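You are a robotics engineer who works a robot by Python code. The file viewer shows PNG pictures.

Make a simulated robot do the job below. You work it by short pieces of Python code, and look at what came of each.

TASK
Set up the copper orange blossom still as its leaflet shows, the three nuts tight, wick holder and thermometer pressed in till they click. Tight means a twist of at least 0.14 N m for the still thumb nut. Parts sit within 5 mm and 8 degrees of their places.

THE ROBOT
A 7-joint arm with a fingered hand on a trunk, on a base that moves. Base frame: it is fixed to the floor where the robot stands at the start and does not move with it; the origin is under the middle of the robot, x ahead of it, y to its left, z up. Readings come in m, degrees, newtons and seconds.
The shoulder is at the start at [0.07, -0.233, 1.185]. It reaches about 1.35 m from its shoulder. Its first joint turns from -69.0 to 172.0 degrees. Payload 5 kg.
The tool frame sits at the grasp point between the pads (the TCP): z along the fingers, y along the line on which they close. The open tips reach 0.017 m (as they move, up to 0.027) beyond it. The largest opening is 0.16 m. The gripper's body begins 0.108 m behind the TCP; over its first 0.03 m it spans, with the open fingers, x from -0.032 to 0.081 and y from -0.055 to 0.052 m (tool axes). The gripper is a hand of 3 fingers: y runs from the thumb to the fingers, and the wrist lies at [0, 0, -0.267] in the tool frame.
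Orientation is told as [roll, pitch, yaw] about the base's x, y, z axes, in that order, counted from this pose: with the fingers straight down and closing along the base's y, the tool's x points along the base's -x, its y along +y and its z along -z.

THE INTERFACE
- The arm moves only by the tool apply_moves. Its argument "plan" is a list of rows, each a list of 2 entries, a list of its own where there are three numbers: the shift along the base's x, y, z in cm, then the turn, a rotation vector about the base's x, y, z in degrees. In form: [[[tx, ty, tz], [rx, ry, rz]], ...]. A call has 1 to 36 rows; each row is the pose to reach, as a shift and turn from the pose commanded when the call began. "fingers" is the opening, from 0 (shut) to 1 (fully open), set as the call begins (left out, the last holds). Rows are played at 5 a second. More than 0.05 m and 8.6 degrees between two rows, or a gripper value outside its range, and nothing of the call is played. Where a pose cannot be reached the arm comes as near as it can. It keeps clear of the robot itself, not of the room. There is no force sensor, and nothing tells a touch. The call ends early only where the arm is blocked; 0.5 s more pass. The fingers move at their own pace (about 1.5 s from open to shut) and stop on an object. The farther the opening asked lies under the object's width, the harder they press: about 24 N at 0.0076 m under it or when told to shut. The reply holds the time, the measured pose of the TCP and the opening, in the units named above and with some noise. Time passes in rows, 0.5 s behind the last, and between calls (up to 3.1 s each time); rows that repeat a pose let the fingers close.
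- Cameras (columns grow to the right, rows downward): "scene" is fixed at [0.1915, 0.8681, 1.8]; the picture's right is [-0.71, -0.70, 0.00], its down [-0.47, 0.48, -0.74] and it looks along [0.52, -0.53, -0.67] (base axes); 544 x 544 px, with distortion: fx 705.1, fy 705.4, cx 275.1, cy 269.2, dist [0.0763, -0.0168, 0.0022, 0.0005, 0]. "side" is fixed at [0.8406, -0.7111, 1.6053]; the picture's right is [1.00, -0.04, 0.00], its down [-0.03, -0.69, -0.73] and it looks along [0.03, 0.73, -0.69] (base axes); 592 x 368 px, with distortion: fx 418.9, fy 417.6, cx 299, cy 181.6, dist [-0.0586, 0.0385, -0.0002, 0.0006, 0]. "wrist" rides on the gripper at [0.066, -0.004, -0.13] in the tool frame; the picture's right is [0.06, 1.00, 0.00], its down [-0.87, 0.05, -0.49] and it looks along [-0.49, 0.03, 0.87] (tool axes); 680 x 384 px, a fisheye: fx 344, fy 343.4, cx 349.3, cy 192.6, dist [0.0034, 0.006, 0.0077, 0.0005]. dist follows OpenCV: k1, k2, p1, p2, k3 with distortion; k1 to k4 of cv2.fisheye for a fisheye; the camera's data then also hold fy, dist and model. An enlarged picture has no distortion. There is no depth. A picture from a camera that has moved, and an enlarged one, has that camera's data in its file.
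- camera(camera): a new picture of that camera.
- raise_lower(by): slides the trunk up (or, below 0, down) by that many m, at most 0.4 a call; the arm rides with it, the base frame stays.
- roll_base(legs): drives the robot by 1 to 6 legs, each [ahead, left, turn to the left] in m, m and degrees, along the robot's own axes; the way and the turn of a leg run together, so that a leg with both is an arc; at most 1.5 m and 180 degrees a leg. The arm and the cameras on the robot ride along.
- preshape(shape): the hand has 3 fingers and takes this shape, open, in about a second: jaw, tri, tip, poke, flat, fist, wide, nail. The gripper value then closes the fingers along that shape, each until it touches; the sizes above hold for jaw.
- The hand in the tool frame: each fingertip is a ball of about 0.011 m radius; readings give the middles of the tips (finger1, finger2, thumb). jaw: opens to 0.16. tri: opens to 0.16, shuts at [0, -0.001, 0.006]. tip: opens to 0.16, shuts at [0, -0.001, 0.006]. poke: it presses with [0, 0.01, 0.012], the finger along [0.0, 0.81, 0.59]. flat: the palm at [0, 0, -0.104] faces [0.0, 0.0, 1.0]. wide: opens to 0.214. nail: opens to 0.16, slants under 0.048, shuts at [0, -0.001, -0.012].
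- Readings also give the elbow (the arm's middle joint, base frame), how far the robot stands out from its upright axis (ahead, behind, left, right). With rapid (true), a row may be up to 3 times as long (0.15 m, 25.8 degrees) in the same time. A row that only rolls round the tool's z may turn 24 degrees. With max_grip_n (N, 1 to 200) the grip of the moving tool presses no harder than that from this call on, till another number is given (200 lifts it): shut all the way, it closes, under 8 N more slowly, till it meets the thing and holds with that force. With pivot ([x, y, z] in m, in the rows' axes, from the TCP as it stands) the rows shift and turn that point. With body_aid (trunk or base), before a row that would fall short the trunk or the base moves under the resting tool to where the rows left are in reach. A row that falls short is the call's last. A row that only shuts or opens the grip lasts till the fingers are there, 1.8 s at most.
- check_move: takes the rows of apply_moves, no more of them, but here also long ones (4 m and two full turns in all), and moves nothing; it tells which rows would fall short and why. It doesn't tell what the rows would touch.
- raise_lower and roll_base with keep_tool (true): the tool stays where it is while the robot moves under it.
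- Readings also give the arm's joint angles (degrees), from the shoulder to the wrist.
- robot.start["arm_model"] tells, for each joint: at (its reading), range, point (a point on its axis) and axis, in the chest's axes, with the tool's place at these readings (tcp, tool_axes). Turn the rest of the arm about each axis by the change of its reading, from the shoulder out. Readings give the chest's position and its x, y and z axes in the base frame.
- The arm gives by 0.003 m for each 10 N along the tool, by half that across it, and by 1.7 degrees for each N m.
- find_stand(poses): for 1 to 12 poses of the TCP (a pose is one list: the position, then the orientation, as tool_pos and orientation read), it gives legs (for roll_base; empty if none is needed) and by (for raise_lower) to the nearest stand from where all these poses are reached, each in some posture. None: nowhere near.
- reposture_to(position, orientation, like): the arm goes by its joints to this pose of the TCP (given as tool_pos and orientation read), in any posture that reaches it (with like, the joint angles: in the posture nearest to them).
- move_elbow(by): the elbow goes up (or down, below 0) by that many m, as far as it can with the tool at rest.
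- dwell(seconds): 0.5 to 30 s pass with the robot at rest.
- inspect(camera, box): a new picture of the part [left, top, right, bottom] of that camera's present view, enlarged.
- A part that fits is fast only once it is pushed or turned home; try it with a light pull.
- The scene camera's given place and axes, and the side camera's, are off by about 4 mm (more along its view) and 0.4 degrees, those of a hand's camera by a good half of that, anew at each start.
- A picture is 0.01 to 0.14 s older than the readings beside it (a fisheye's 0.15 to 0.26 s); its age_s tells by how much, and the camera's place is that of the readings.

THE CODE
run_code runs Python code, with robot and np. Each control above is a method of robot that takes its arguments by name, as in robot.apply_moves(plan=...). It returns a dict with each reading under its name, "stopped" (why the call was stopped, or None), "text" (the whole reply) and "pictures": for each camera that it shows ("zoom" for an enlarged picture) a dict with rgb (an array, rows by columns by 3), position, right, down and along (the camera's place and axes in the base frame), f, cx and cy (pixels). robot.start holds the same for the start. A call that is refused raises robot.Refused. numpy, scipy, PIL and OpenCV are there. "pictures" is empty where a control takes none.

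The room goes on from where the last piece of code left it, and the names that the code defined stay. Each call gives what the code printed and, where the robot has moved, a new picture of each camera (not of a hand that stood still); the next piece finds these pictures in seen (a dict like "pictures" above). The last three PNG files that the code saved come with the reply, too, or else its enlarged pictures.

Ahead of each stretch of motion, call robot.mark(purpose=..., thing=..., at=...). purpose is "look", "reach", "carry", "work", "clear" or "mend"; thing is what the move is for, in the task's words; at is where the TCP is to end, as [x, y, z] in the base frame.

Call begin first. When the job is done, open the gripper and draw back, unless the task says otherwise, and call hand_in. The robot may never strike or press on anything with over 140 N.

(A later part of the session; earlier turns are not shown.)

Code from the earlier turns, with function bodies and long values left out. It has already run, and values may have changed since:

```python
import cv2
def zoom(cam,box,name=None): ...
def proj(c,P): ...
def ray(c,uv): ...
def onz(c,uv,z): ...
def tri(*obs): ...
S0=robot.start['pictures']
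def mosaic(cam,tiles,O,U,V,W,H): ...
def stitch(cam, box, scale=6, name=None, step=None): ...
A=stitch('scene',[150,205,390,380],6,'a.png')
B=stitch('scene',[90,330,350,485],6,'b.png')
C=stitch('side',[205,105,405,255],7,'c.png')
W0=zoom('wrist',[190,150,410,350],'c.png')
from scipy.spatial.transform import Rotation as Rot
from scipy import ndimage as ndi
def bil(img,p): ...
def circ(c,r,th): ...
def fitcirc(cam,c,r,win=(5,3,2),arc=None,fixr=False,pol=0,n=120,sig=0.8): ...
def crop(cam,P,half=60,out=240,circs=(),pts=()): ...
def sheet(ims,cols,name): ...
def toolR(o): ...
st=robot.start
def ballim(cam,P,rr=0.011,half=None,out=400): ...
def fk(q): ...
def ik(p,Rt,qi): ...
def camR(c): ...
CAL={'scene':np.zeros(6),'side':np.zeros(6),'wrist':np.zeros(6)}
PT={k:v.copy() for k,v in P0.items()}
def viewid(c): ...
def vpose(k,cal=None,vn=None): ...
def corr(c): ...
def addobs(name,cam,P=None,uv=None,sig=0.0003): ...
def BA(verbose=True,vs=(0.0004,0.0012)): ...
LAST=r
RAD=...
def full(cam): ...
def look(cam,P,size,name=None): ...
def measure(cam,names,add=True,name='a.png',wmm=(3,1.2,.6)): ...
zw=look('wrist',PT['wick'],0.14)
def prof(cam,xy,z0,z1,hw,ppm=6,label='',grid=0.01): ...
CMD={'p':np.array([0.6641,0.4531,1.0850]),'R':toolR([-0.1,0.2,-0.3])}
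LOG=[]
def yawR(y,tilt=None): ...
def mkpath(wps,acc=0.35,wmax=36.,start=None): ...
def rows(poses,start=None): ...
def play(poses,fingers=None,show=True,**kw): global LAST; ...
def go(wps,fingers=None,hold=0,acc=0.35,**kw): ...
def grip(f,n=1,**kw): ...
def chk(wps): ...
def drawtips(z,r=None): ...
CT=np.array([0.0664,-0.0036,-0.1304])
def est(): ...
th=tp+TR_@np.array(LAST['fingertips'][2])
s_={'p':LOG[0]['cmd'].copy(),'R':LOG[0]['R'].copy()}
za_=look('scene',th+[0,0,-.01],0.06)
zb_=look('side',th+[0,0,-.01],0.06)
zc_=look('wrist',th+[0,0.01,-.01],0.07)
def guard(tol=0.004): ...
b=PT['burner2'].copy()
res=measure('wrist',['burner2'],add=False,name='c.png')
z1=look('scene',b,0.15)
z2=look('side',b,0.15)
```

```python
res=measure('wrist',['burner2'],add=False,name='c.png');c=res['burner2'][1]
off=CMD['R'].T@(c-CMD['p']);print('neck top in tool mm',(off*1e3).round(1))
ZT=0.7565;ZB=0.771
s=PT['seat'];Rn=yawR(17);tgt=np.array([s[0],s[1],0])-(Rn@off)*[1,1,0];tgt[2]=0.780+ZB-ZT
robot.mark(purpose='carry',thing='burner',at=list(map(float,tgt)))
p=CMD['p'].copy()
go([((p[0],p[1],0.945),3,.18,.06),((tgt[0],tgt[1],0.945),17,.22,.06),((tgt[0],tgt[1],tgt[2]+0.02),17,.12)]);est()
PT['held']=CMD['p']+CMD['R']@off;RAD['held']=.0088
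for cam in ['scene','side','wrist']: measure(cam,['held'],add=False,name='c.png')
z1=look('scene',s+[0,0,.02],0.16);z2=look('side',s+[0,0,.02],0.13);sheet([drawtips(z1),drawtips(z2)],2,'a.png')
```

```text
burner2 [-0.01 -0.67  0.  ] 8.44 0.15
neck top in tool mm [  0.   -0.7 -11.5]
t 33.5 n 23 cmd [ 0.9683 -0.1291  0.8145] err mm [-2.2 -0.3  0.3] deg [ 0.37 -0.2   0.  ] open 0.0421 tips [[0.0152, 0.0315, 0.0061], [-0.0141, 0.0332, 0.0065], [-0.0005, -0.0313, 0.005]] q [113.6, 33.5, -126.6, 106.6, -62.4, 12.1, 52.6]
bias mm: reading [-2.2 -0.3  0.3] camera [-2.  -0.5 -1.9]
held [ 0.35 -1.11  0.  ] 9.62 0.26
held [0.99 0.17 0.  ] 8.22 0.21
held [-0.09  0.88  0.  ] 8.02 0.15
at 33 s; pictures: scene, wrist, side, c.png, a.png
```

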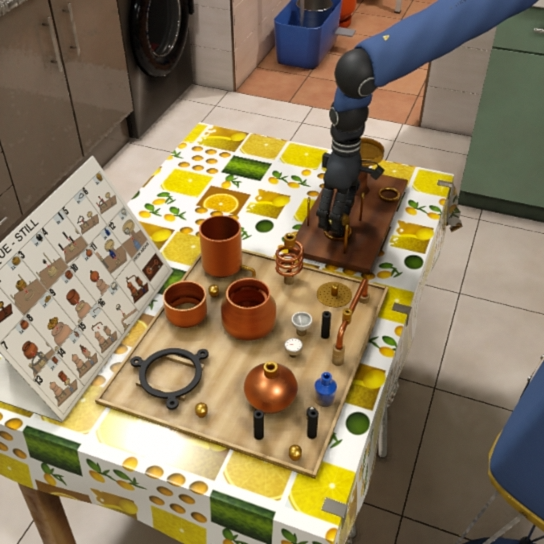

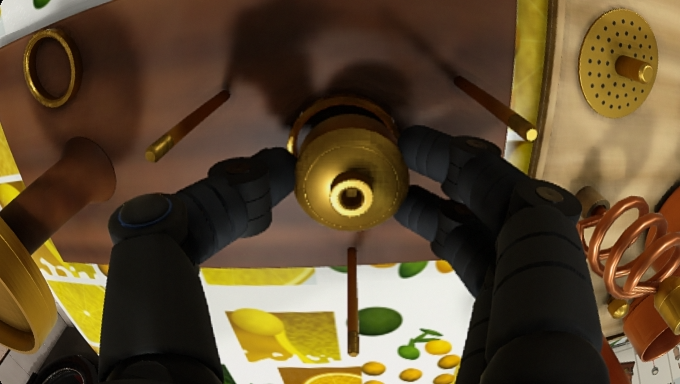

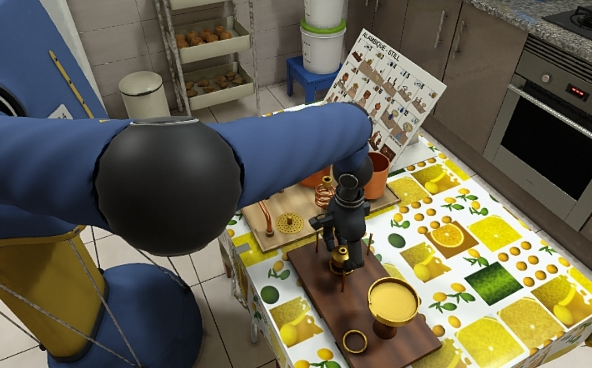

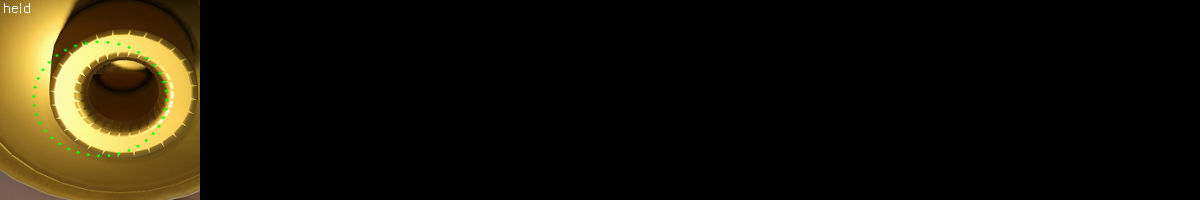

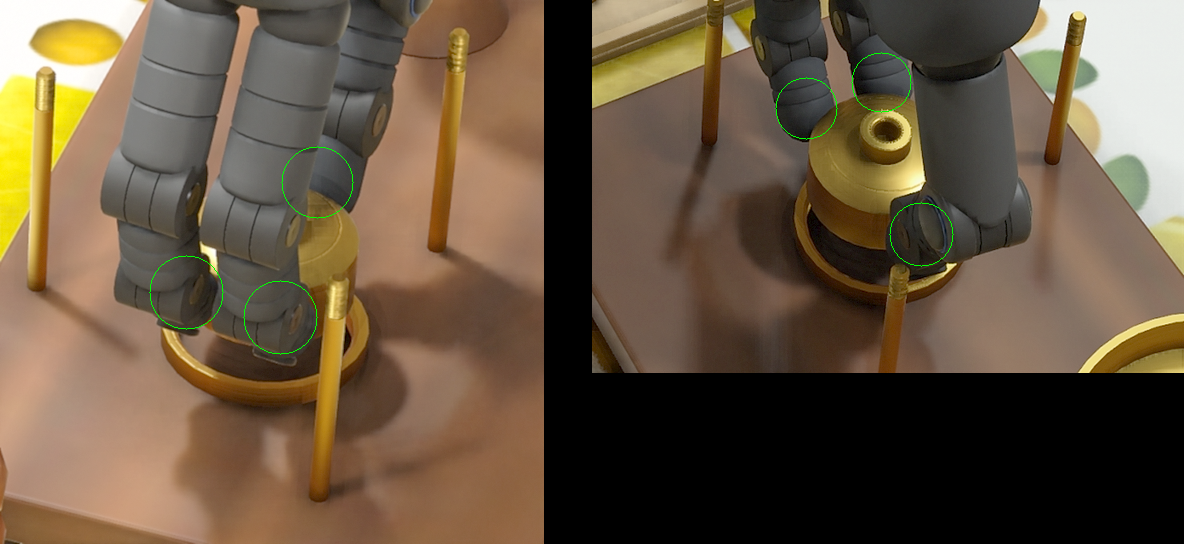

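```python
def search(cam,c,r,rng=0.006,step=0.0004,arc=None,pol=0,sig=1.2,drs=(0,)):
    img=np.sqrt(ndi.gaussian_filter(cam['rgb'].astype(np.float32),(sig,sig,0))+8)
    gy,gx=np.gradient(img,axis=(0,1))
    th=np.linspace(0,2*np.pi,72,endpoint=False) if arc is None else np.concatenate([np.radians(np.linspace(a,b,max(8,int(72*(b-a)/360)))) for a,b in arc])
    g=np.arange(-rng,rng+1e-9,step);ox,oy=np.meshgrid(g,g);O=np.c_[ox.ravel(),oy.ravel(),0*ox.ravel()]
    best=(-1e9,)
    for dr in drs:
        base=circ(c,r+dr,th);p=proj(cam,base);t=proj(cam,circ(c,r+dr,th+1e-3))-p
        nn=np.stack([t[:,1],-t[:,0]],1);nn/=np.linalg.norm(nn,axis=1)[:,None];nn*=np.sign(np.sum(nn*(p-proj(cam,c)),1))[:,None]
        pp=proj(cam,(O[:,None]+base[None]).reshape(-1,3)).reshape(len(O),len(th),2).astype(np.float32)
        a=cv2.remap(gx,pp[...,0],pp[...,1],cv2.INTER_LINEAR)*nn[None,:,0,None]+cv2.remap(gy,pp[...,0],pp[...,1],cv2.INTER_LINEAR)*nn[None,:,1,None]
        a=np.linalg.norm(a,axis=2) if pol==0 else np.clip(pol*a.sum(2),0,None)
        sc=np.sqrt(a).mean(1);i=sc.argmax()
        if sc[i]>best[0]: best=(sc[i],np.array(c)+O[i],r+dr)
    return best[1],best[2]
IMS=[]
def mc(cam,P,r,rng=0.006,arc=None,pol=0,fixr=False,label='',z=None,quiet=False):
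    """measure a level circle near P in one camera; gives (picture, centre at P's height, radius)"""
    P=np.array(P,float);z=z or look(cam,P,2*(r*1.25+rng))
    if z is None: print(label,'out of view');return None
    s=z['f']/((P-z['position'])@z['along'])*1e-3
    c,r1=search(z,P,r,rng,step=max(0.0003,rng/16),arc=arc,pol=pol,sig=max(1,s*.25),drs=(0,) if fixr else (-.0003,0,.0003))
    c,rr,e=fitcirc(z,c,r1,win=(max(1.5,.6*s),max(1.2,.35*s)),sig=max(.8,s*.1),arc=arc,pol=pol,fixr=fixr)
    im=crop(z,c,rr*1.45e3*s,240,[(c,rr)]);im=(255*(im/255.)**0.7).astype(np.uint8);cv2.putText(im,cam+' '+label,(2,12),0,.45,(255,255,255),1);IMS.append(im)
    if not quiet: print(cam,label,'d mm',((c-P)*1e3).round(2)[:2],'r',round(rr*1e3,2),'res',round(e/s,2))
    return z,c,rr
def show(name='c.png',cols=6):
    if IMS: sheet(list(IMS),min(cols,len(IMS)),name)
    IMS.clear()
def tri2(*ms):
    p,e=tri(*[(z,proj(z,c)[0]) for z,c,r in ms]);return p,np.round(np.array(e)*1e3,2)
m1=mc('wrist',PT['held'],.0086,label='neck');m2=mc('side',PT['held'],.0086,label='neck');print(tri2(m1,m2),PT['held'])
for cam in ['scene','side','wrist']: mc(cam,PT['seat'],.0305,label='seat',fixr=True,rng=.003)
for k in ['rodF','rodR','rodL']:
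    for cam in ['scene','side','wrist']:
        z=look(cam,PT[k],0.02);IMS.append(crop(z,PT[k],z['f']*.006/((PT[k]-z['position'])@z['along']),240,circs=[(PT[k],.002)],pts=[PT[k]]))
show()
```

```text
wrist neck d mm [-1.72  3.18] r 8.29 res 0.02
side neck d mm [-2.33  2.34] r 8.77 res 0.1
(array([ 0.96649371, -0.12675211,  0.82565132]), array([0.43, 0.43])) [ 0.96842854 -0.12974436  0.82600909]
scene seat d mm [-0.09 -0.01] r 30.5 res 0.09
side seat d mm [-0.66  0.57] r 30.5 res 0.05
wrist seat d mm [-0.11  0.53] r 30.5 res 0.06
at 33 s; pictures: c.png
```

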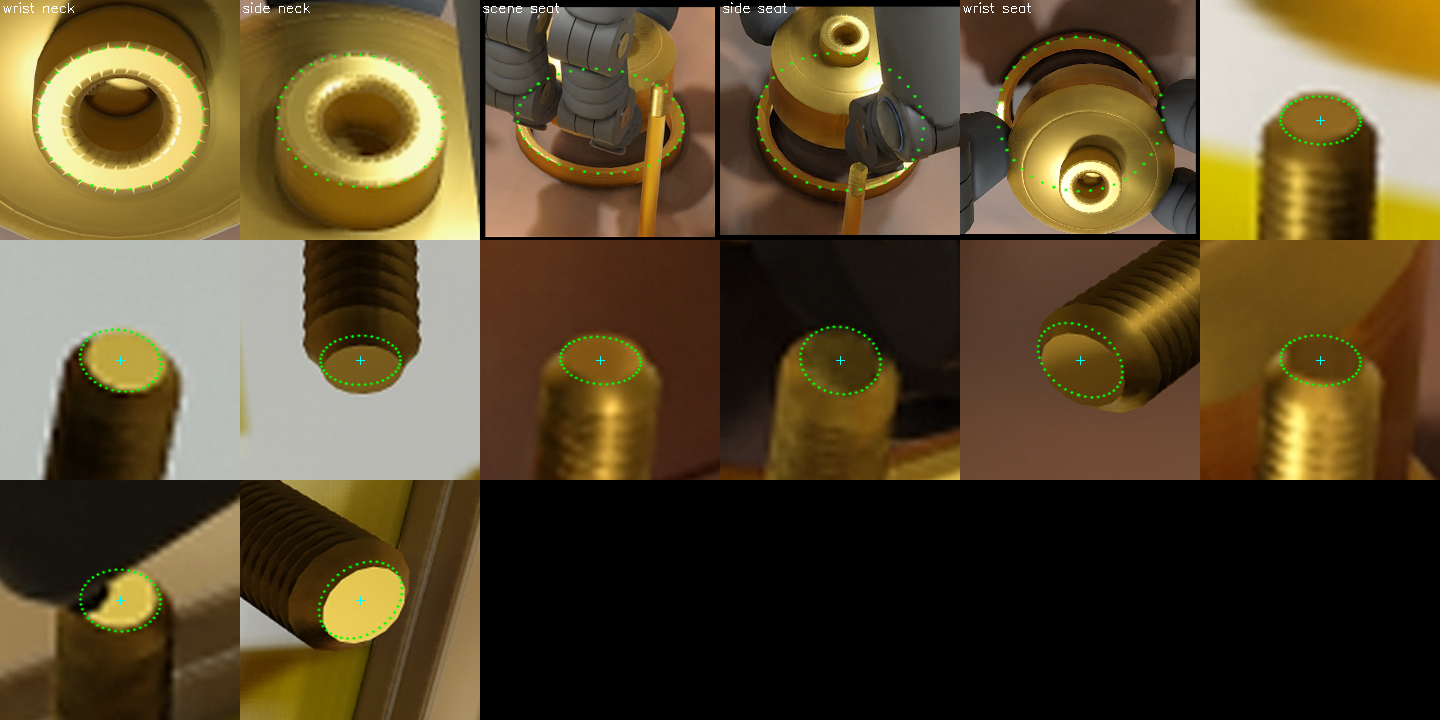

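```python
for k in ['rodF','rodR','rodL']:
    for cam in ['scene','side','wrist']:
        if (k,cam) in [('rodL','side'),('rodR','side')]: continue
        m=mc(cam,PT[k],.0018,rng=.001,label=k,fixr=True);addobs(k,m[0],P=m[1],sig=.00015)
show()
BA(vs=(0.0007,0.002))
print({k:PT[k].round(4) for k in ['rodF','rodR','rodL','seat']},np.mean([PT[k] for k in ['rodF','rodR','rodL']],0))
m1=mc('wrist',PT['held'],.0084,label='neck');m2=mc('side',PT['held'],.0087,label='neck');nk=tri2(m1,m2)[0];IMS.clear()
ctr=np.mean([PT[k] for k in ['rodF','rodR','rodL']],0);ZB=PT['rodF'][2]-0.0804;ZT=PT['sl1'][2]-0.0625
d=np.array([ctr[0]-nk[0],ctr[1]-nk[1],ZB+0.0351-nk[2]]);print('shift',d*1e3)
p=CMD['p'].copy()
go([(p+d*[1,1,.4],None,.04,.005),(p+d,None,.03)]);est()
q=np.array([ctr[0],ctr[1],ZB+.0351])
m1=mc('wrist',q,.0084,label='neck');m2=mc('side',q,.0087,label='neck');print(tri2(m1,m2),q);IMS.clear()
z1=look('scene',q,0.11);z2=look('side',q,0.09);sheet([drawtips(z1),drawtips(z2)],2,'a.png')
# finger knuckles in the tool frame from the wrist pictures
wc=dict(S0['wrist']);Rt0=toolR(st['orientation']);Rc=Rt0.T@camR(wc)@Rot.from_rotvec(CAL['wrist'][3:]).as_matrix()
wc.update(position=CT+Rc@CAL['wrist'][:3],right=Rc[:,0],down=Rc[:,1],along=Rc[:,2]);WC=wc
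def onx(uv,x): o,d=ray(WC,uv);return ((o+d*(x-o[0])/d[0])*1e3).round(1)
for n,uv,x in [('f8 DIP',(425,139),.027),('f8 PIP',(507,186),.027),('f32 DIP',(478,145),.027),('f32 PIP',(552,193),.027),('f47 DIP',(505,148),.027),('f47 PIP',(575,201),.027),('t31 DIP',(237,167),.0138),('t31 PIP',(145,207),.0145),('t49 DIP',(204,168),.0138),('t49 PIP',(120,214),.0145)]: print(n,onx(uv,x))
```

```text
scene rodF d mm [ 0.15 -0.38] r 1.8 res 0.05
side rodF d mm [ 0.08 -0.19] r 1.8 res 0.12
wrist rodF d mm [0.83 0.39] r 1.8 res 0.11
scene rodR d mm [ 0.02 -0.54] r 1.8 res 0.09
wrist rodR d mm [0.54 0.34] r 1.8 res 0.14
scene rodL d mm [-0.07 -0.19] r 1.8 res 0.06
wrist rodL d mm [0.34 0.2 ] r 1.8 res 0.14
scene [3.8 0.2 3.2] [-0.36  0.05 -0.18]
side [0.2 4.4 1.7] [ 0.06  0.02 -0.03]
wrist [ 0.7 -1.8 -3.8] [-0.14  0.07  0.09]
w0 [-0.09 -0.1   0.23] [-0.044 -0.001 -0.006]
w1 [ 0.31 -0.16 -0.23] [-0.041  0.013  0.023]
w10 [-0.02 -0.16 -0.12] [ 0.045 -0.01   0.033]
w2 [-0.35  0.13  1.04] [ 0.018 -0.038  0.051]
w7 [ 0.2   0.14 -1.03] [-0.014  0.054 -0.079]
median err mm 0.09 worst [('scene', 'wick', np.float64(1.6)), ('scene', 'tc3', np.float64(0.9)), ('side', 'tip0_2', np.float64(0.9)), ('scene', 'bc1', np.float64(0.8)), ('w0', 'funnel', np.float64(0.8)), ('side', 'bc1', np.float64(0.7))]
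sd mm [1.19 1.24 1.38]
{'rodF': array([ 1.0343, -0.1001,  0.8512]), 'rodR': array([ 0.9605, -0.2004,  0.8513]), 'rodL': array([ 0.9105, -0.0865,  0.8512]), 'seat': array([ 0.9687, -0.1291,  0.7766])} [ 0.96843408 -0.12897271  0.85122125]
wrist neck d mm [-2.01  3.29] r 8.29 res 0.02
side neck d mm [-2.06  2.85] r 8.78 res 0.11
shift [  1.88980857  -2.53914763 -19.63049047]
t 34.6 n 4 cmd [ 0.9702 -0.1316  0.7949] err mm [-1.2  0.1  1.9] deg [ 0.57  0.18 -0.  ] open 0.0422 tips [[0.0152, 0.0315, 0.0061], [-0.0141, 0.0332, 0.0065], [-0.0005, -0.0313, 0.005]] q [110.2, 34.6, -123.5, 105.5, -64.5, 10.2, 51.1]
bias mm: reading [-1.2  0.1  1.9] camera [-1.  -1.3  0.2]
wrist neck d mm [ 2.46 -0.04] r 8.44 res 0.02
side neck d mm [0.7  2.11] r 8.81 res 0.09
(array([ 0.96846344, -0.13000982,  0.81023513]), array([0.04, 0.04])) [ 0.96843408 -0.12897271  0.8059171 ]
f8 DIP [ 27.   28.  -13.3]
f8 PIP [ 27.   47.1 -48. ]
f32 DIP [ 27.   49.2 -14.7]
f32 PIP [ 27.   62.7 -50.7]
f47 DIP [ 27.   61.  -14.9]
f47 PIP [ 27.   69.4 -55. ]
t31 DIP [ 13.8 -42.4 -18.7]
t31 PIP [ 14.5 -64.8 -51.3]
t49 DIP [ 13.8 -55.4 -20.7]
t49 PIP [ 14.5 -71.8 -56.4]
at 35 s; pictures: scene, wrist, side, c.png, a.png
```

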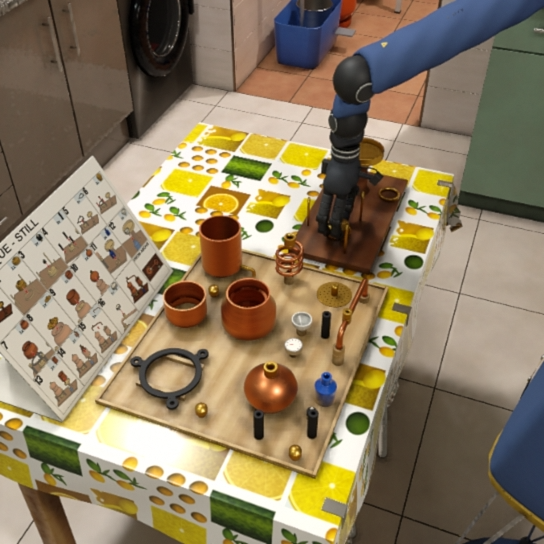

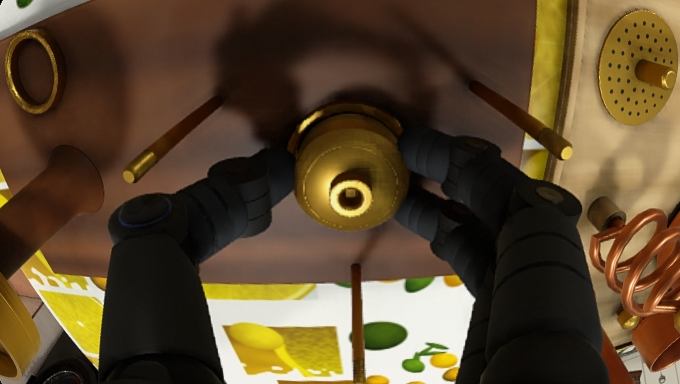

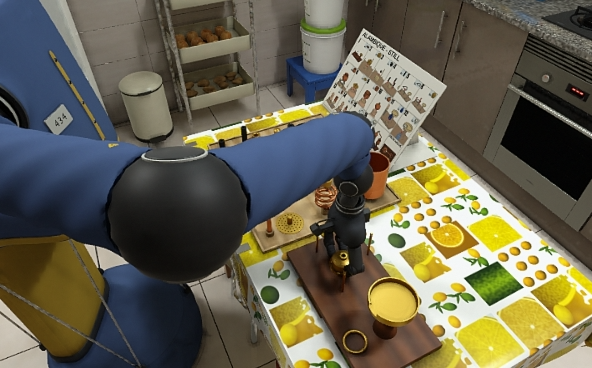

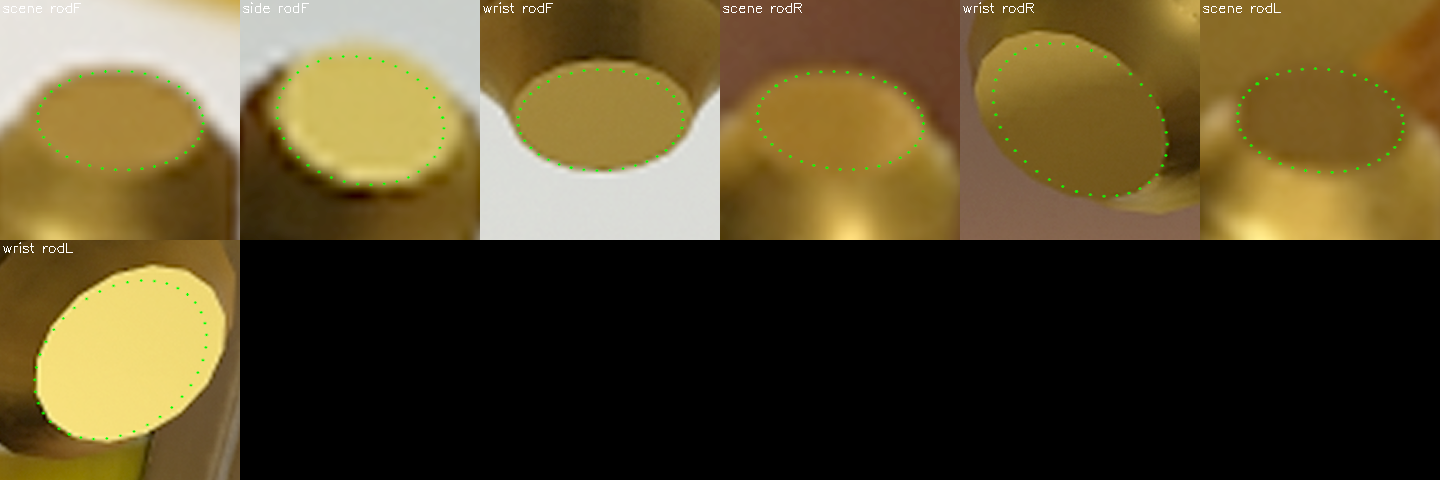

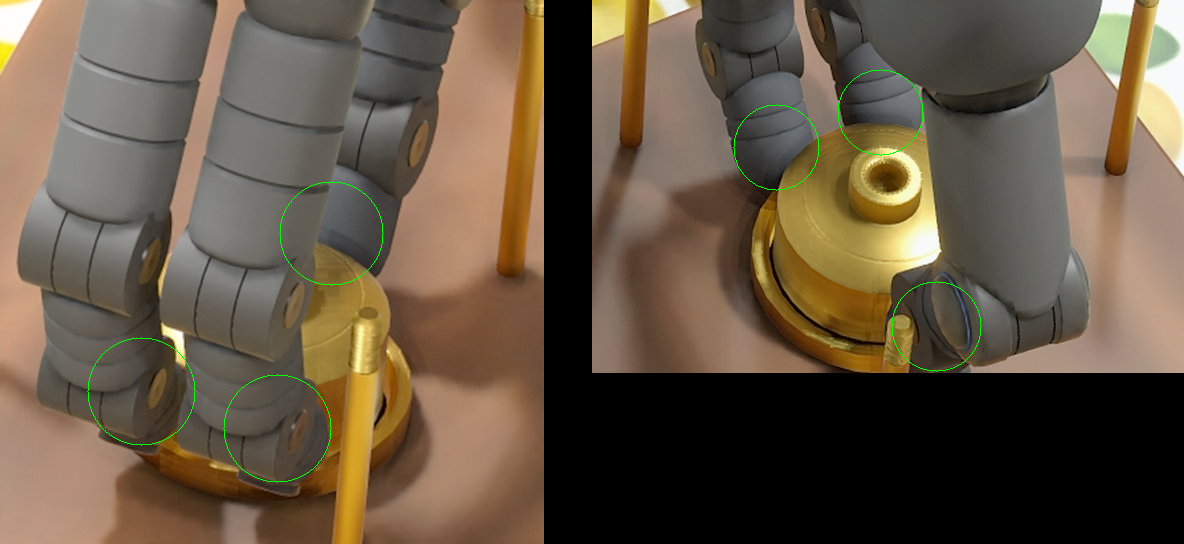

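```python
q=np.array([ctr[0],ctr[1],ZB+.012])
z1=look('scene',q,0.09);z2=look('side',q,0.085);z3=look('wrist',q,0.1)
def ov(z,circs,gam=.6):
    im=(255*(z['rgb']/255.)**gam).astype(np.uint8)
    for c,r in circs:
        for p in proj(z,circ(c,r,np.linspace(0,2*np.pi,60))): cv2.circle(im,(int(p[0]*16),int(p[1]*16)),14,(0,255,0),-1,cv2.LINE_AA,4)
    return im
cs=[((ctr[0],ctr[1],ZB+.0058),.0305),((ctr[0],ctr[1],ZB+.0351),.0088),((ctr[0],ctr[1],ZB+.0213),.0258)]
sheet([ov(z1,cs),ov(z2,cs),ov(z3,cs)],2,'a.png')
```

```text
at 35 s; pictures: a.png
```

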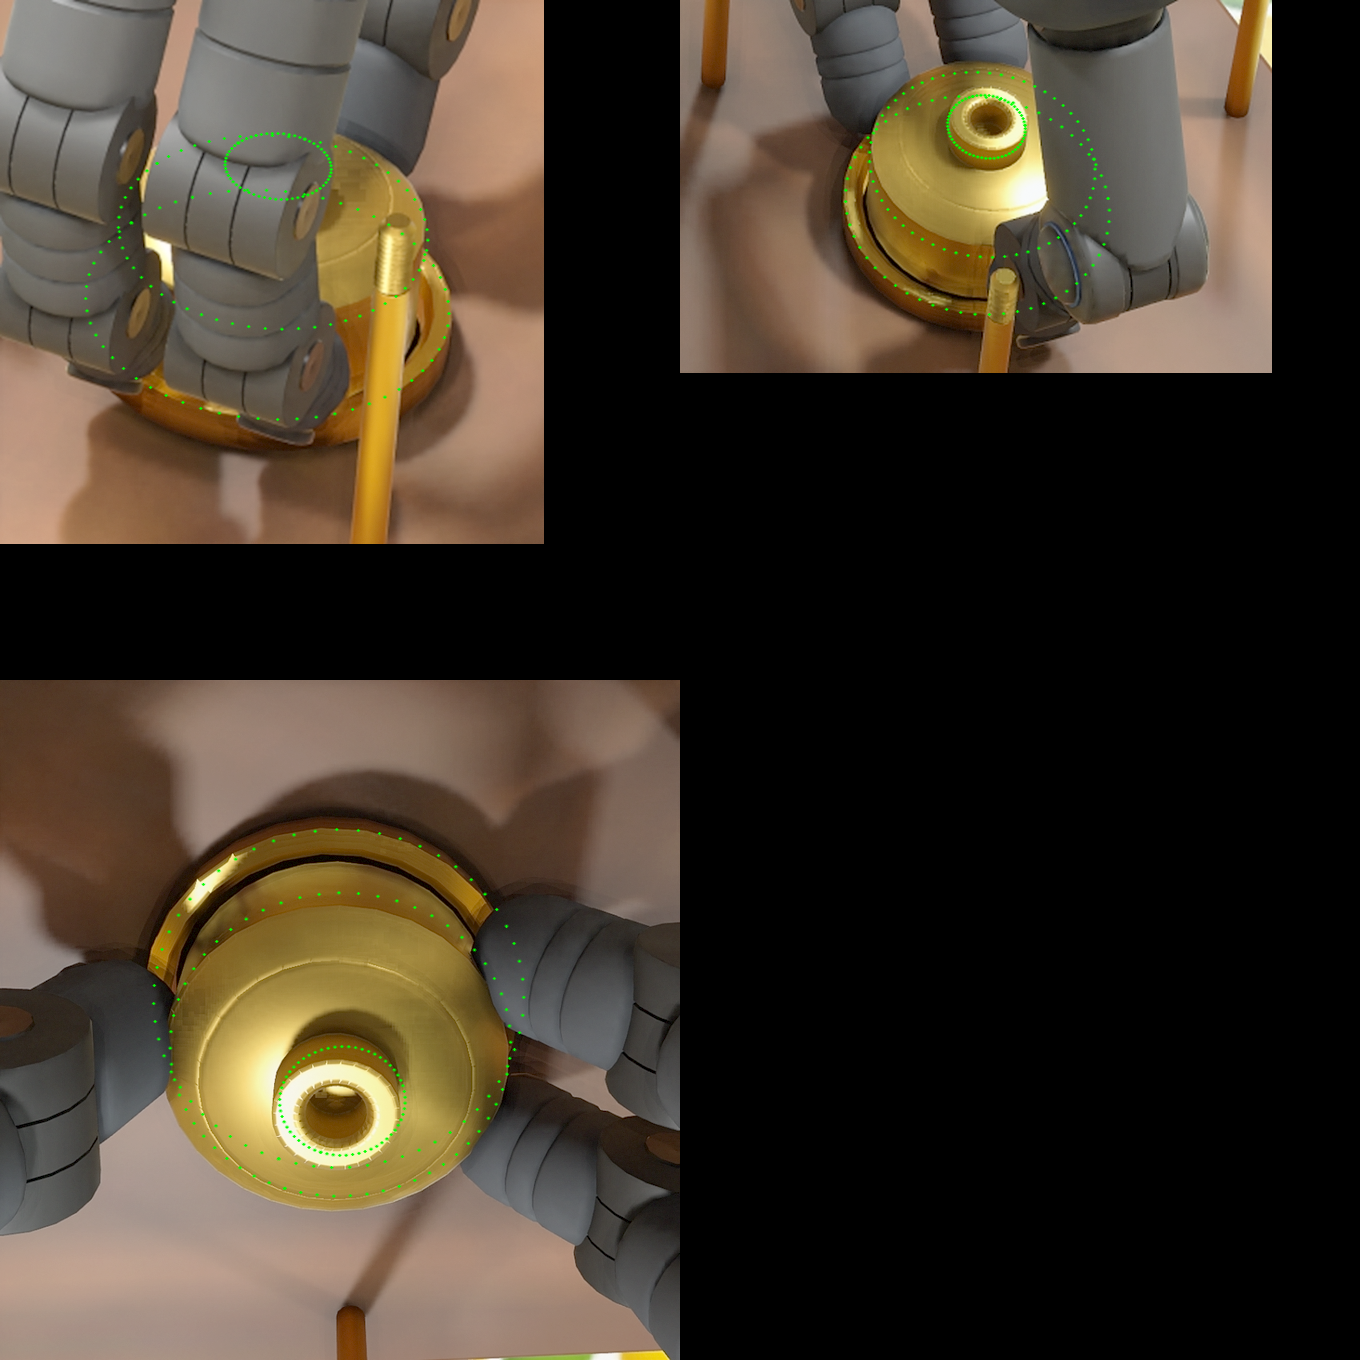

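```python
tpw=(CMD['p']+np.array([-.001,-.0007,.0018]));Rw=toolR(LAST['orientation'])
def ontool(z,uv,x):
    o,d=ray(z,uv);o=Rw.T@(o-tpw);d=Rw.T@d;return ((o+d*(x-o[0])/d[0])*1e3).round(1)
print('nail f1',ontool(z1,(275,437),.015),'f2',ontool(z1,(103,384),-.0145),'thumb',ontool(z2,(368,340),0))
# wick holder from the earlier wrist views and the scene camera
zw2=corr(zw);W0c=corr(W0)
m1=mc('wrist',[.6722,.2817,.776],.0087,z=zw2,rng=.003,label='wick body');m2=mc('wrist',[.6722,.2817,.776],.0087,z=W0c,rng=.003,label='wick body');print(tri2(m1,m2));show()
Cc=corr(C);Bc=corr(B)
sheet([prof(Cc,PT['helmet'][:2],.73,.86,.06,ppm=5),prof(W0c,PT['wick'][:2],.74,.80,.02,ppm=10),prof(zw2,PT['wick'][:2],.73,.81,.02,ppm=8)],3,'a.png')
print({k:PT[k].round(4) for k in ['wick','sl2','bottle','helmet','sl1']},ZT)
```

```text
nail f1 [15.  34.1 21. ] f2 [-14.5  38.5  17.9] thumb [  0.  -37.   18.6]
wrist wick body d mm [0.16 0.1 ] r 8.74 res 0.08
wrist wick body d mm [-0.14 -0.1 ] r 8.68 res 0.14
(array([0.67250127, 0.28148712, 0.77529691]), array([0.05, 0.05]))
{'wick': array([0.6719, 0.2821, 0.7823]), 'sl2': array([0.6471, 0.308 , 0.819 ]), 'bottle': array([0.6823, 0.2348, 0.8208]), 'helmet': array([0.7543, 0.3018, 0.8427]), 'sl1': array([0.7107, 0.3743, 0.819 ])} 0.7564538756904234
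at 35 s; pictures: c.png, a.png
```

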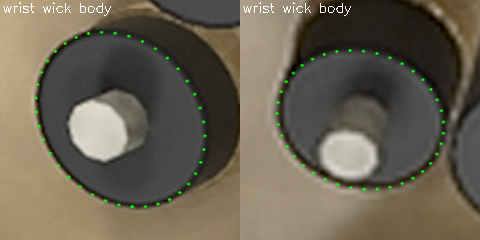

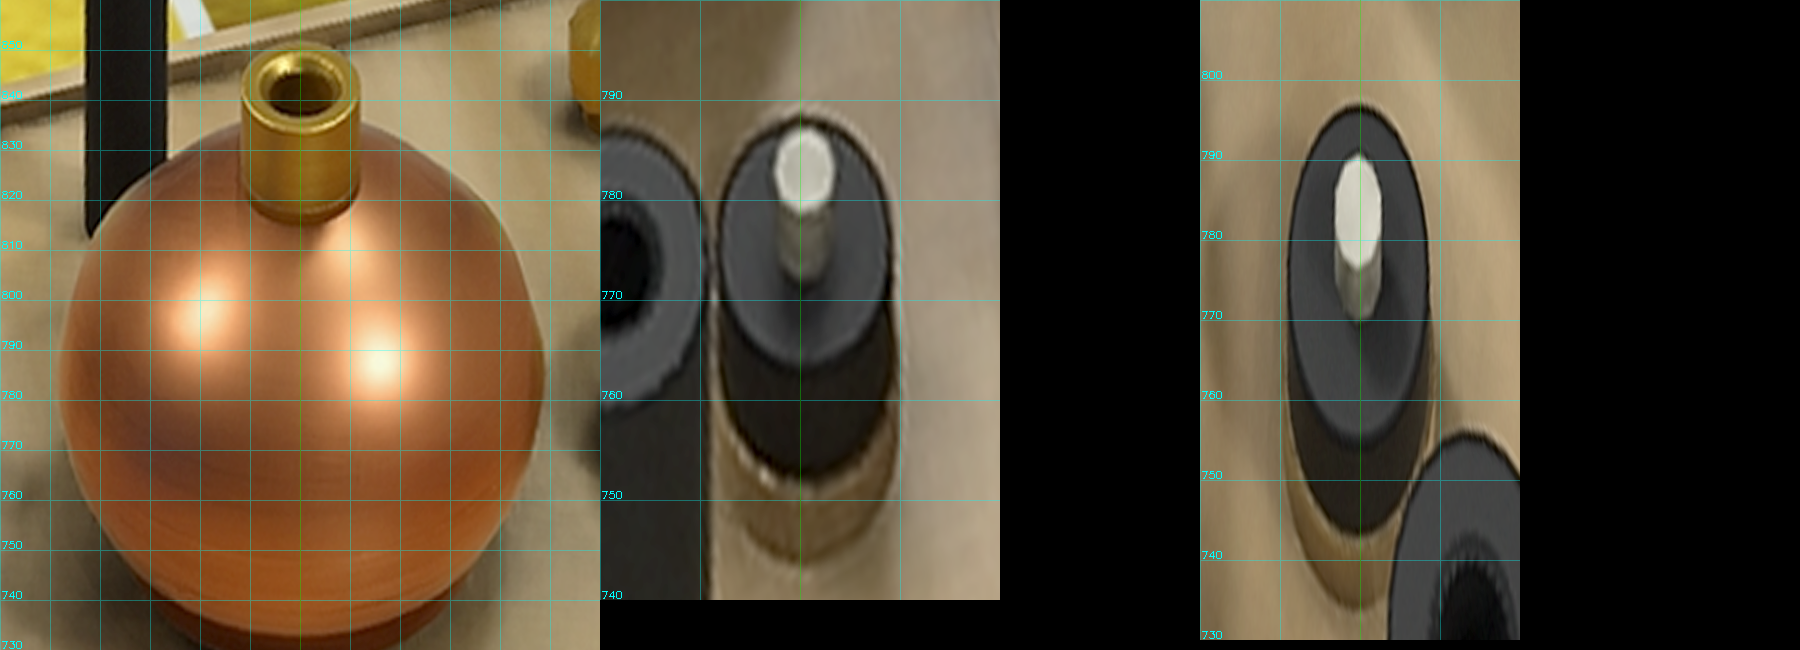

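```python
def handpts(yf,yt):
    """spheres (x,y,z,r) in the tool frame, mm"""
    f=lambda v,xs,ys: float(np.polyval(np.polyfit(xs,ys,1),v))
    X=[8,32,47];D=(np.interp(yf,[0,8,32,47,90],[21,28,49.2,61,91]),-14.3);Pp=(np.interp(yf,[0,8,32,47,90],[42,47.1,62.7,69.4,85]),f(yf,X,[-48,-50.7,-55]))
    out=[]
    def seg(a,b,r,n=5):
        for t in np.linspace(0,1,n): out.append(list(np.array(a)*(1-t)+np.array(b)*t)+[r])
    for x in (15,-15):
        seg((x,yf,6),(x,*D),10.7);seg((x,*D),(x,*Pp),11.5);seg((x,*Pp),(x,42,-105),11.5)
        for dx in(-5,5): out.append([x+dx,yf+2+(yf-32)*.1,18,2])
    Dt=(f(yt,[-31,-49],[-42.4,-55.4]),f(yt,[-31,-49],[-18.7,-20.7]));Pt=(f(yt,[-31,-49],[-64.8,-71.8]),f(yt,[-31,-49],[-51.3,-56.4]))
    seg((0,yt,5),(0,*Dt),11);seg((0,*Dt),(0,*Pt),13);seg((0,*Pt),(0,-40,-105),14)
    for dx in(-5,5): out.append([dx,yt-5,17.5,2])
    return np.array(out)
def revdist(P,xy,prof_):
    """distance (m) of points to a body of revolution; prof_ = [(r,z)...] outline"""
    q=np.c_[np.linalg.norm(P[:,:2]-np.array(xy)[:2],axis=1),P[:,2]];pr=np.array(prof_,float)
    a=pr[:-1];e=pr[1:]-a;t=np.clip(np.einsum('nkj,kj->nk',q[:,None]-a,e)/np.sum(e*e,1),0,1)
    d=np.linalg.norm(q[:,None]-a-t[...,None]*e,axis=2).min(1)
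    ins=(q[:,1]>pr[:,1].min())&(q[:,1]<pr[:,1].max())&(q[:,0]<np.interp(q[:,1],pr[:,1],pr[:,0]))
    return np.where(ins,-d,d)
def mmprof(z0,l): return [(r/1e3,z0+h/1e3+i*1e-7) for i,(r,h) in enumerate(l)]
PROF={'sleeve':[(0,0),(8.8,0),(8.8,62.5),(0,62.5)],
'bottle':[(0,0),(20,0),(20,38.5),(9.4,49.5),(9.4,64.4),(0,64.4)],
'helmet':[(0,0),(33,0),(38,10),(46,20),(48.5,29),(45,43),(34,56),(12,69),(12,86.3),(0,86.3)]}
OB={'sl2':(PT['sl2'],mmprof(ZT,PROF['sleeve'])),'sl1':(PT['sl1'],mmprof(ZT,PROF['sleeve'])),'bottle':(PT['bottle'],mmprof(ZT,PROF['bottle'])),'helmet':(PT['helmet'],mmprof(ZT,PROF['helmet']))}
def clear(p,Rr,yf,yt,ob,floor=None):
    h=handpts(yf,yt);P=p+h[:,:3]/1e3@Rr.T
    o={k:round(float((revdist(P,xy,pr)*1e3-h[:,3]).min()),1) for k,(xy,pr) in ob.items()}
    if floor is not None: o['floor']=round(float(((P[:,2]-floor)*1e3-h[:,3]).min()),1)
    return o
wk=np.array([.6723,.2818,.772])
def tR(y,tx=0,ty=0): return yawR(y)@Rot.from_euler('xy',[tx,ty],degrees=True).as_matrix()
out=[]
for y in range(-180,180,5):
    for tx in (-30,-20,-10,0,10,20,30):
        for ty in (-20,-10,0,10,20):
            Rr=tR(y,tx,ty);p=wk-Rr@np.array([0,.003,.0055])
            c1=clear(p,Rr,11.5,-14,OB);c2=clear(p,Rr,17,-19.5,OB)
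            out.append((min(min(c1.values()),min(c2.values())),y,tx,ty,c1,c2))
for lim in (0,10,20,30):
    print('tilt<=',lim)
    for o in sorted([o for o in out if max(abs(o[2]),abs(o[3]))<=lim],key=lambda o:-o[0])[:6]: print(o)
```

```text
tilt<= 0
(-4.1, -25, 0, 0, {'sl2': -0.6, 'sl1': 35.0, 'bottle': -3.7, 'helmet': -2.2}, {'sl2': -0.6, 'sl1': 31.6, 'bottle': -4.1, 'helmet': -4.0})
(-6.0, -30, 0, 0, {'sl2': 0.5, 'sl1': 33.2, 'bottle': -0.8, 'helmet': -3.8}, {'sl2': 0.8, 'sl1': 29.8, 'bottle': -0.9, 'helmet': -6.0})
(-6.2, 135, 0, 0, {'sl2': 3.7, 'sl1': 27.0, 'bottle': -6.2, 'helmet': -3.5}, {'sl2': 6.4, 'sl1': 25.9, 'bottle': -5.4, 'helmet': -5.1})
(-6.6, 45, 0, 0, {'sl2': -6.0, 'sl1': 57.3, 'bottle': -5.9, 'helmet': 12.8}, {'sl2': -6.0, 'sl1': 57.3, 'bottle': -6.6, 'helmet': 12.5})
(-7.3, -20, 0, 0, {'sl2': -1.7, 'sl1': 34.9, 'bottle': -6.5, 'helmet': -0.4}, {'sl2': -1.8, 'sl1': 31.6, 'bottle': -7.3, 'helmet': -1.8})
(-7.4, -75, 0, 0, {'sl2': 11.5, 'sl1': 46.2, 'bottle': 4.0, 'helmet': -3.2}, {'sl2': 12.4, 'sl1': 45.6, 'bottle': 6.2, 'helmet': -7.4})
tilt<= 10
(0.0, -35, -10, -10, {'sl2': 0.9, 'sl1': 42.3, 'bottle': 5.1, 'helmet': 2.6}, {'sl2': 2.2, 'sl1': 39.4, 'bottle': 4.9, 'helmet': 0.0})
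(-0.2, -75, -10, 10, {'sl2': 11.6, 'sl1': 57.8, 'bottle': 4.1, 'helmet': 3.8}, {'sl2': 11.8, 'sl1': 55.8, 'bottle': 6.0, 'helmet': -0.2})
(-0.5, -75, -10, 0, {'sl2': 11.5, 'sl1': 50.0, 'bottle': 4.0, 'helmet': 3.4}, {'sl2': 12.3, 'sl1': 48.8, 'bottle': 6.1, 'helmet': -0.5})
(-0.5, -30, -10, -10, {'sl2': -0.5, 'sl1': 44.9, 'bottle': 1.9, 'helmet': 3.7}, {'sl2': 0.7, 'sl1': 42.0, 'bottle': 2.2, 'helmet': 1.6})
(-0.8, -75, -10, -10, {'sl2': 11.5, 'sl1': 40.2, 'bottle': 4.4, 'helmet': 3.5}, {'sl2': 12.9, 'sl1': 39.0, 'bottle': 6.6, 'helmet': -0.8})
(-1.2, -80, -10, -10, {'sl2': 9.9, 'sl1': 42.4, 'bottle': 3.4, 'helmet': 2.7}, {'sl2': 10.8, 'sl1': 41.6, 'bottle': 5.0, 'helmet': -1.2})
tilt<= 20
(5.2, -55, -20, -20, {'sl2': 5.6, 'sl1': 42.4, 'bottle': 10.3, 'helmet': 8.5}, {'sl2': 8.3, 'sl1': 39.8, 'bottle': 10.7, 'helmet': 5.2})
(4.8, -75, -20, -20, {'sl2': 11.3, 'sl1': 36.5, 'bottle': 5.6, 'helmet': 8.7}, {'sl2': 14.3, 'sl1': 34.6, 'bottle': 8.0, 'helmet': 4.8})
(4.7, -60, -20, -20, {'sl2': 6.9, 'sl1': 40.2, 'bottle': 9.0, 'helmet': 8.3}, {'sl2': 10.1, 'sl1': 37.6, 'bottle': 12.7, 'helmet': 4.7})
(4.6, -80, -20, -20, {'sl2': 10.5, 'sl1': 36.4, 'bottle': 4.6, 'helmet': 8.5}, {'sl2': 12.1, 'sl1': 34.8, 'bottle': 6.5, 'helmet': 4.8})
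(4.6, -75, -20, -10, {'sl2': 11.1, 'sl1': 46.0, 'bottle': 4.6, 'helmet': 8.8}, {'sl2': 13.5, 'sl1': 44.4, 'bottle': 6.7, 'helmet': 4.8})
(4.5, -70, -20, -20, {'sl2': 9.8, 'sl1': 37.2, 'bottle': 6.7, 'helmet': 8.4}, {'sl2': 13.6, 'sl1': 35.0, 'bottle': 9.6, 'helmet': 4.5})
tilt<= 30
(6.9, -70, -30, -20, {'sl2': 8.3, 'sl1': 46.4, 'bottle': 6.9, 'helmet': 14.2}, {'sl2': 11.7, 'sl1': 44.0, 'bottle': 9.8, 'helmet': 11.1})
(6.8, -65, -30, -10, {'sl2': 7.5, 'sl1': 54.1, 'bottle': 6.8, 'helmet': 12.9}, {'sl2': 10.7, 'sl1': 51.2, 'bottle': 9.8, 'helmet': 9.7})
(6.5, -60, -30, 0, {'sl2': 6.5, 'sl1': 59.4, 'bottle': 7.3, 'helmet': 10.9}, {'sl2': 9.8, 'sl1': 56.0, 'bottle': 10.3, 'helmet': 7.5})
(6.1, -60, -30, 10, {'sl2': 7.2, 'sl1': 62.7, 'bottle': 7.0, 'helmet': 9.7}, {'sl2': 10.7, 'sl1': 59.8, 'bottle': 9.6, 'helmet': 6.1})
(6.0, -65, -30, 0, {'sl2': 7.9, 'sl1': 59.1, 'bottle': 6.0, 'helmet': 12.0}, {'sl2': 11.4, 'sl1': 56.0, 'bottle': 8.6, 'helmet': 8.6})
(5.9, -75, -30, -20, {'sl2': 10.5, 'sl1': 44.6, 'bottle': 5.9, 'helmet': 14.4}, {'sl2': 14.2, 'sl1': 42.6, 'bottle': 8.4, 'helmet': 11.2})
at 35 s; pictures: none, as the robot has not moved
```

```python
for tx in (-10,-13,-16):
  for y in (-80,-72,-65,-58,-50,-42):
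    best=None
    for ty in (-15,-10,-5,0,5,10):
        Rr=tR(y,tx,ty);p=wk+[0,0,.001]-Rr@np.array([0,.005,.0055])
        c1=clear(p,Rr,13.5,-12,OB,ZT);c2=clear(p,Rr,17,-19,OB,ZT)
        sc=min(min(c[k] for k in OB) for c in(c1,c2))-abs(ty)*.1
        if best is None or sc>best[0]: best=(round(sc,1),tx,y,ty,c1,c2)
    print(best)
for y in (-72,-60):
    Rr=tR(y,-12,0);p=wk-Rr@np.array([0,.005,.0055]);p0=CMD['p']
    ps=[(p0+[0,0,.15],CMD['R']),(p+[0,0,.15],Rr),(p,Rr)]
    print(y,robot.check_move(plan=rows(ps))['text'])
```

```text
(0.7, -10, -80, 0, {'sl2': 10.4, 'sl1': 52.6, 'bottle': 3.0, 'helmet': 3.4, 'floor': -1.1}, {'sl2': 10.5, 'sl1': 52.0, 'bottle': 3.8, 'helmet': 0.7, 'floor': -2.3})
(0.5, -10, -72, 0, {'sl2': 10.6, 'sl1': 49.2, 'bottle': 4.7, 'helmet': 3.2, 'floor': -1.1}, {'sl2': 13.4, 'sl1': 48.2, 'bottle': 6.2, 'helmet': 0.5, 'floor': -2.3})
(-1.5, -10, -65, 0, {'sl2': 8.5, 'sl1': 46.8, 'bottle': 6.5, 'helmet': 1.3, 'floor': -1.1}, {'sl2': 11.1, 'sl1': 45.5, 'bottle': 8.4, 'helmet': -1.5, 'floor': -2.3})
(-1.8, -10, -58, -15, {'sl2': 6.7, 'sl1': 34.4, 'bottle': 9.0, 'helmet': 2.3, 'floor': -1.9}, {'sl2': 8.8, 'sl1': 32.7, 'bottle': 11.3, 'helmet': -0.3, 'floor': -3.0})
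(-1.2, -10, -50, -15, {'sl2': 4.6, 'sl1': 36.2, 'bottle': 11.1, 'helmet': 2.6, 'floor': -1.9}, {'sl2': 6.2, 'sl1': 34.3, 'bottle': 10.4, 'helmet': 0.3, 'floor': -3.0})
(0.1, -10, -42, -15, {'sl2': 2.7, 'sl1': 39.5, 'bottle': 8.9, 'helmet': 3.6, 'floor': -1.9}, {'sl2': 3.8, 'sl1': 37.6, 'bottle': 7.1, 'helmet': 1.6, 'floor': -3.0})
(2.3, -13, -80, 0, {'sl2': 10.4, 'sl1': 53.6, 'bottle': 3.0, 'helmet': 5.0, 'floor': -2.1}, {'sl2': 10.5, 'sl1': 53.0, 'bottle': 3.8, 'helmet': 2.3, 'floor': -3.7})
(2.1, -13, -72, 0, {'sl2': 10.5, 'sl1': 50.7, 'bottle': 4.7, 'helmet': 4.8, 'floor': -2.1}, {'sl2': 13.3, 'sl1': 49.7, 'bottle': 6.1, 'helmet': 2.1, 'floor': -3.7})
(0.2, -13, -65, 0, {'sl2': 8.5, 'sl1': 48.8, 'bottle': 6.4, 'helmet': 2.9, 'floor': -2.1}, {'sl2': 11.0, 'sl1': 47.5, 'bottle': 8.3, 'helmet': 0.2, 'floor': -3.7})
(-0.1, -13, -58, -15, {'sl2': 6.6, 'sl1': 37.3, 'bottle': 9.0, 'helmet': 3.9, 'floor': -2.8}, {'sl2': 8.6, 'sl1': 35.6, 'bottle': 11.4, 'helmet': 1.4, 'floor': -4.3})
(0.4, -13, -50, -15, {'sl2': 4.5, 'sl1': 39.5, 'bottle': 10.9, 'helmet': 4.2, 'floor': -2.8}, {'sl2': 6.0, 'sl1': 37.7, 'bottle': 10.1, 'helmet': 1.9, 'floor': -4.3})
(0.9, -13, -42, -15, {'sl2': 2.4, 'sl1': 43.0, 'bottle': 8.6, 'helmet': 5.1, 'floor': -2.8}, {'sl2': 3.6, 'sl1': 41.2, 'bottle': 6.9, 'helmet': 3.1, 'floor': -4.3})
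(2.9, -16, -80, 0, {'sl2': 10.4, 'sl1': 54.8, 'bottle': 2.9, 'helmet': 6.6, 'floor': -3.1}, {'sl2': 10.5, 'sl1': 53.9, 'bottle': 3.8, 'helmet': 4.0, 'floor': -5.0})
(3.8, -16, -72, 0, {'sl2': 10.4, 'sl1': 52.4, 'bottle': 4.7, 'helmet': 6.4, 'floor': -3.1}, {'sl2': 13.2, 'sl1': 51.4, 'bottle': 6.1, 'helmet': 3.8, 'floor': -5.0})
(1.8, -16, -65, 0, {'sl2': 8.4, 'sl1': 50.8, 'bottle': 6.4, 'helmet': 4.5, 'floor': -3.1}, {'sl2': 10.9, 'sl1': 49.5, 'bottle': 8.2, 'helmet': 1.8, 'floor': -5.0})
(1.6, -16, -58, -15, {'sl2': 6.4, 'sl1': 40.3, 'bottle': 9.0, 'helmet': 5.6, 'floor': -3.7}, {'sl2': 8.4, 'sl1': 38.7, 'bottle': 11.4, 'helmet': 3.1, 'floor': -5.6})
(2.1, -16, -50, -15, {'sl2': 4.3, 'sl1': 42.9, 'bottle': 10.7, 'helmet': 5.8, 'floor': -3.7}, {'sl2': 5.8, 'sl1': 41.2, 'bottle': 9.8, 'helmet': 3.6, 'floor': -5.6})
(1.4, -16, -42, -10, {'sl2': 2.4, 'sl1': 47.5, 'bottle': 8.3, 'helmet': 4.8, 'floor': -3.7}, {'sl2': 3.3, 'sl1': 45.8, 'bottle': 7.1, 'helmet': 2.8, 'floor': -5.6})
-72 would fall short: row 2, 3 (row 2: joint 5, 7 at its end (1 is at the shoulder); short by 0.101 m and 18.0 degrees; another posture of the arm reaches the last pose; with body_aid the robot looks for a place from which the rows are in reach)
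fingertips at the last pose, as now bent (base frame): [[0.692, 0.305, 0.778], [0.703, 0.276, 0.778], [0.637, 0.271, 0.765]]
-60 would fall short: row 2, 3 (row 2: joint 5, 7 at its end (1 is at the shoulder); short by 0.062 m and 10.0 degrees; another posture of the arm reaches the last pose; with body_aid the robot looks for a place from which the rows are in reach)
fingertips at the last pose, as now bent (base frame): [[0.687, 0.308, 0.778], [0.703, 0.283, 0.778], [0.64, 0.264, 0.765]]
at 35 s; pictures: scene, wrist, side
```

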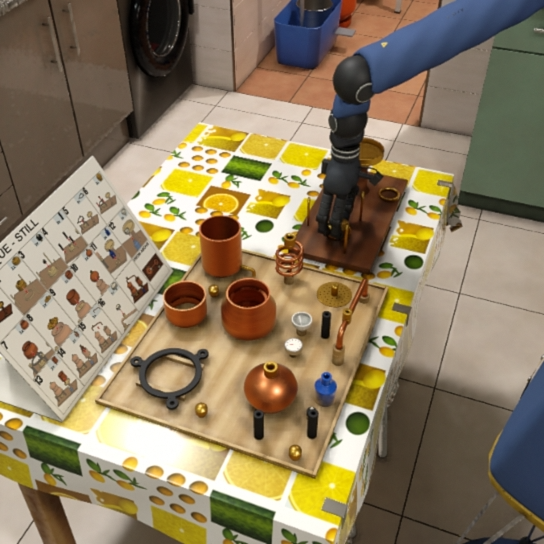

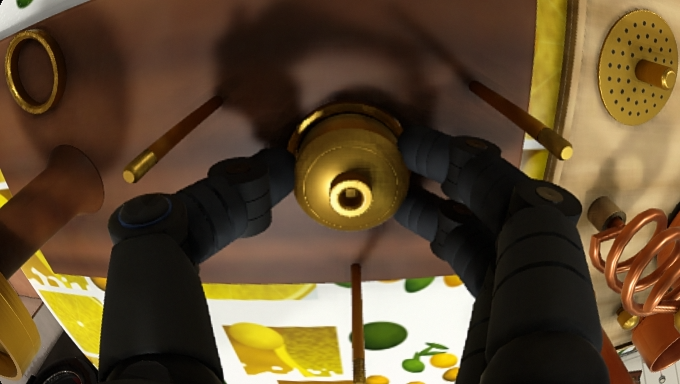

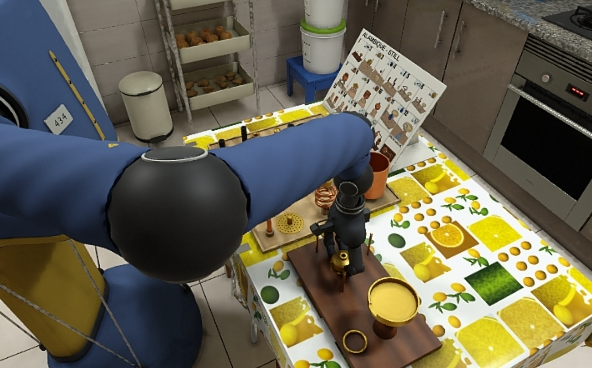

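```python
OB2=dict(OB);bnew=np.array([0.722,0.218]);OB2['bottle']=(bnew,OB['bottle'][1])
for y in range(130,200,10):
    Rr=tR(y);p=wk-Rr@np.array([0,.003,.0055])
    print(y,clear(p,Rr,11.5,-14,OB2,ZT),clear(p,Rr,19,-21,OB2,ZT))
p0=CMD['p'];p=np.array([.6723,.2818,.778])
for y in (150,165,180):
    ps=[(p0+[0,0,.15],CMD['R']),((p0+p)/2+[0,0,.15],yawR(90)),(p+[0,0,.15],yawR(y)),(p,yawR(y))]
    print(y,robot.check_move(plan=rows(ps))['text'])
Ac=corr(A);Cc=corr(C)
print('pipe stands',tri((Ac,(1130,851)),(Cc,(280,535))),tri((Ac,(1283,544)),(Cc,(456,886))))
```

```text
130 {'sl2': 2.6, 'sl1': 31.4, 'bottle': 35.4, 'helmet': -6.0, 'floor': 1.0} {'sl2': 5.7, 'sl1': 30.3, 'bottle': 36.4, 'helmet': -8.1, 'floor': 1.0}
140 {'sl2': 5.0, 'sl1': 23.2, 'bottle': 33.4, 'helmet': -0.6, 'floor': 1.0} {'sl2': 9.5, 'sl1': 21.6, 'bottle': 33.4, 'helmet': -2.3, 'floor': 1.0}
150 {'sl2': 7.7, 'sl1': 17.9, 'bottle': 28.5, 'helmet': 5.7, 'floor': 1.0} {'sl2': 13.3, 'sl1': 15.8, 'bottle': 28.6, 'helmet': 4.6, 'floor': 1.0}
160 {'sl2': 10.7, 'sl1': 16.8, 'bottle': 23.4, 'helmet': 11.5, 'floor': 1.0} {'sl2': 13.8, 'sl1': 14.5, 'bottle': 22.7, 'helmet': 10.9, 'floor': 1.0}
170 {'sl2': 9.6, 'sl1': 20.1, 'bottle': 18.9, 'helmet': 17.1, 'floor': 1.0} {'sl2': 9.7, 'sl1': 18.2, 'bottle': 16.6, 'helmet': 17.4, 'floor': 1.0}
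180 {'sl2': 4.3, 'sl1': 27.1, 'bottle': 15.6, 'helmet': 16.4, 'floor': 1.0} {'sl2': 5.4, 'sl1': 25.7, 'bottle': 11.9, 'helmet': 19.6, 'floor': 1.0}
190 {'sl2': -1.3, 'sl1': 36.1, 'bottle': 13.5, 'helmet': 14.1, 'floor': 1.0} {'sl2': -0.0, 'sl1': 35.4, 'bottle': 9.1, 'helmet': 16.1, 'floor': 1.0}
150 every row is in reach
fingertips at the last pose, as now bent (base frame): [[0.669, 0.247, 0.773], [0.642, 0.261, 0.773], [0.688, 0.31, 0.773]]
165 every row is in reach
fingertips at the last pose, as now bent (base frame): [[0.678, 0.247, 0.773], [0.649, 0.254, 0.773], [0.68, 0.313, 0.773]]
180 every row is in reach
fingertips at the last pose, as now bent (base frame): [[0.687, 0.25, 0.773], [0.657, 0.249, 0.773], [0.672, 0.314, 0.773]]
pipe stands (array([0.72443779, 0.15021768, 0.79521064]), [0.00014163947015190603, 0.00014163947015176072]) (array([ 0.79451428, -0.01316812,  0.76831896]), [0.000578791484230779, 0.0005787914842308378])
at 35 s; pictures: scene, wrist, side
```

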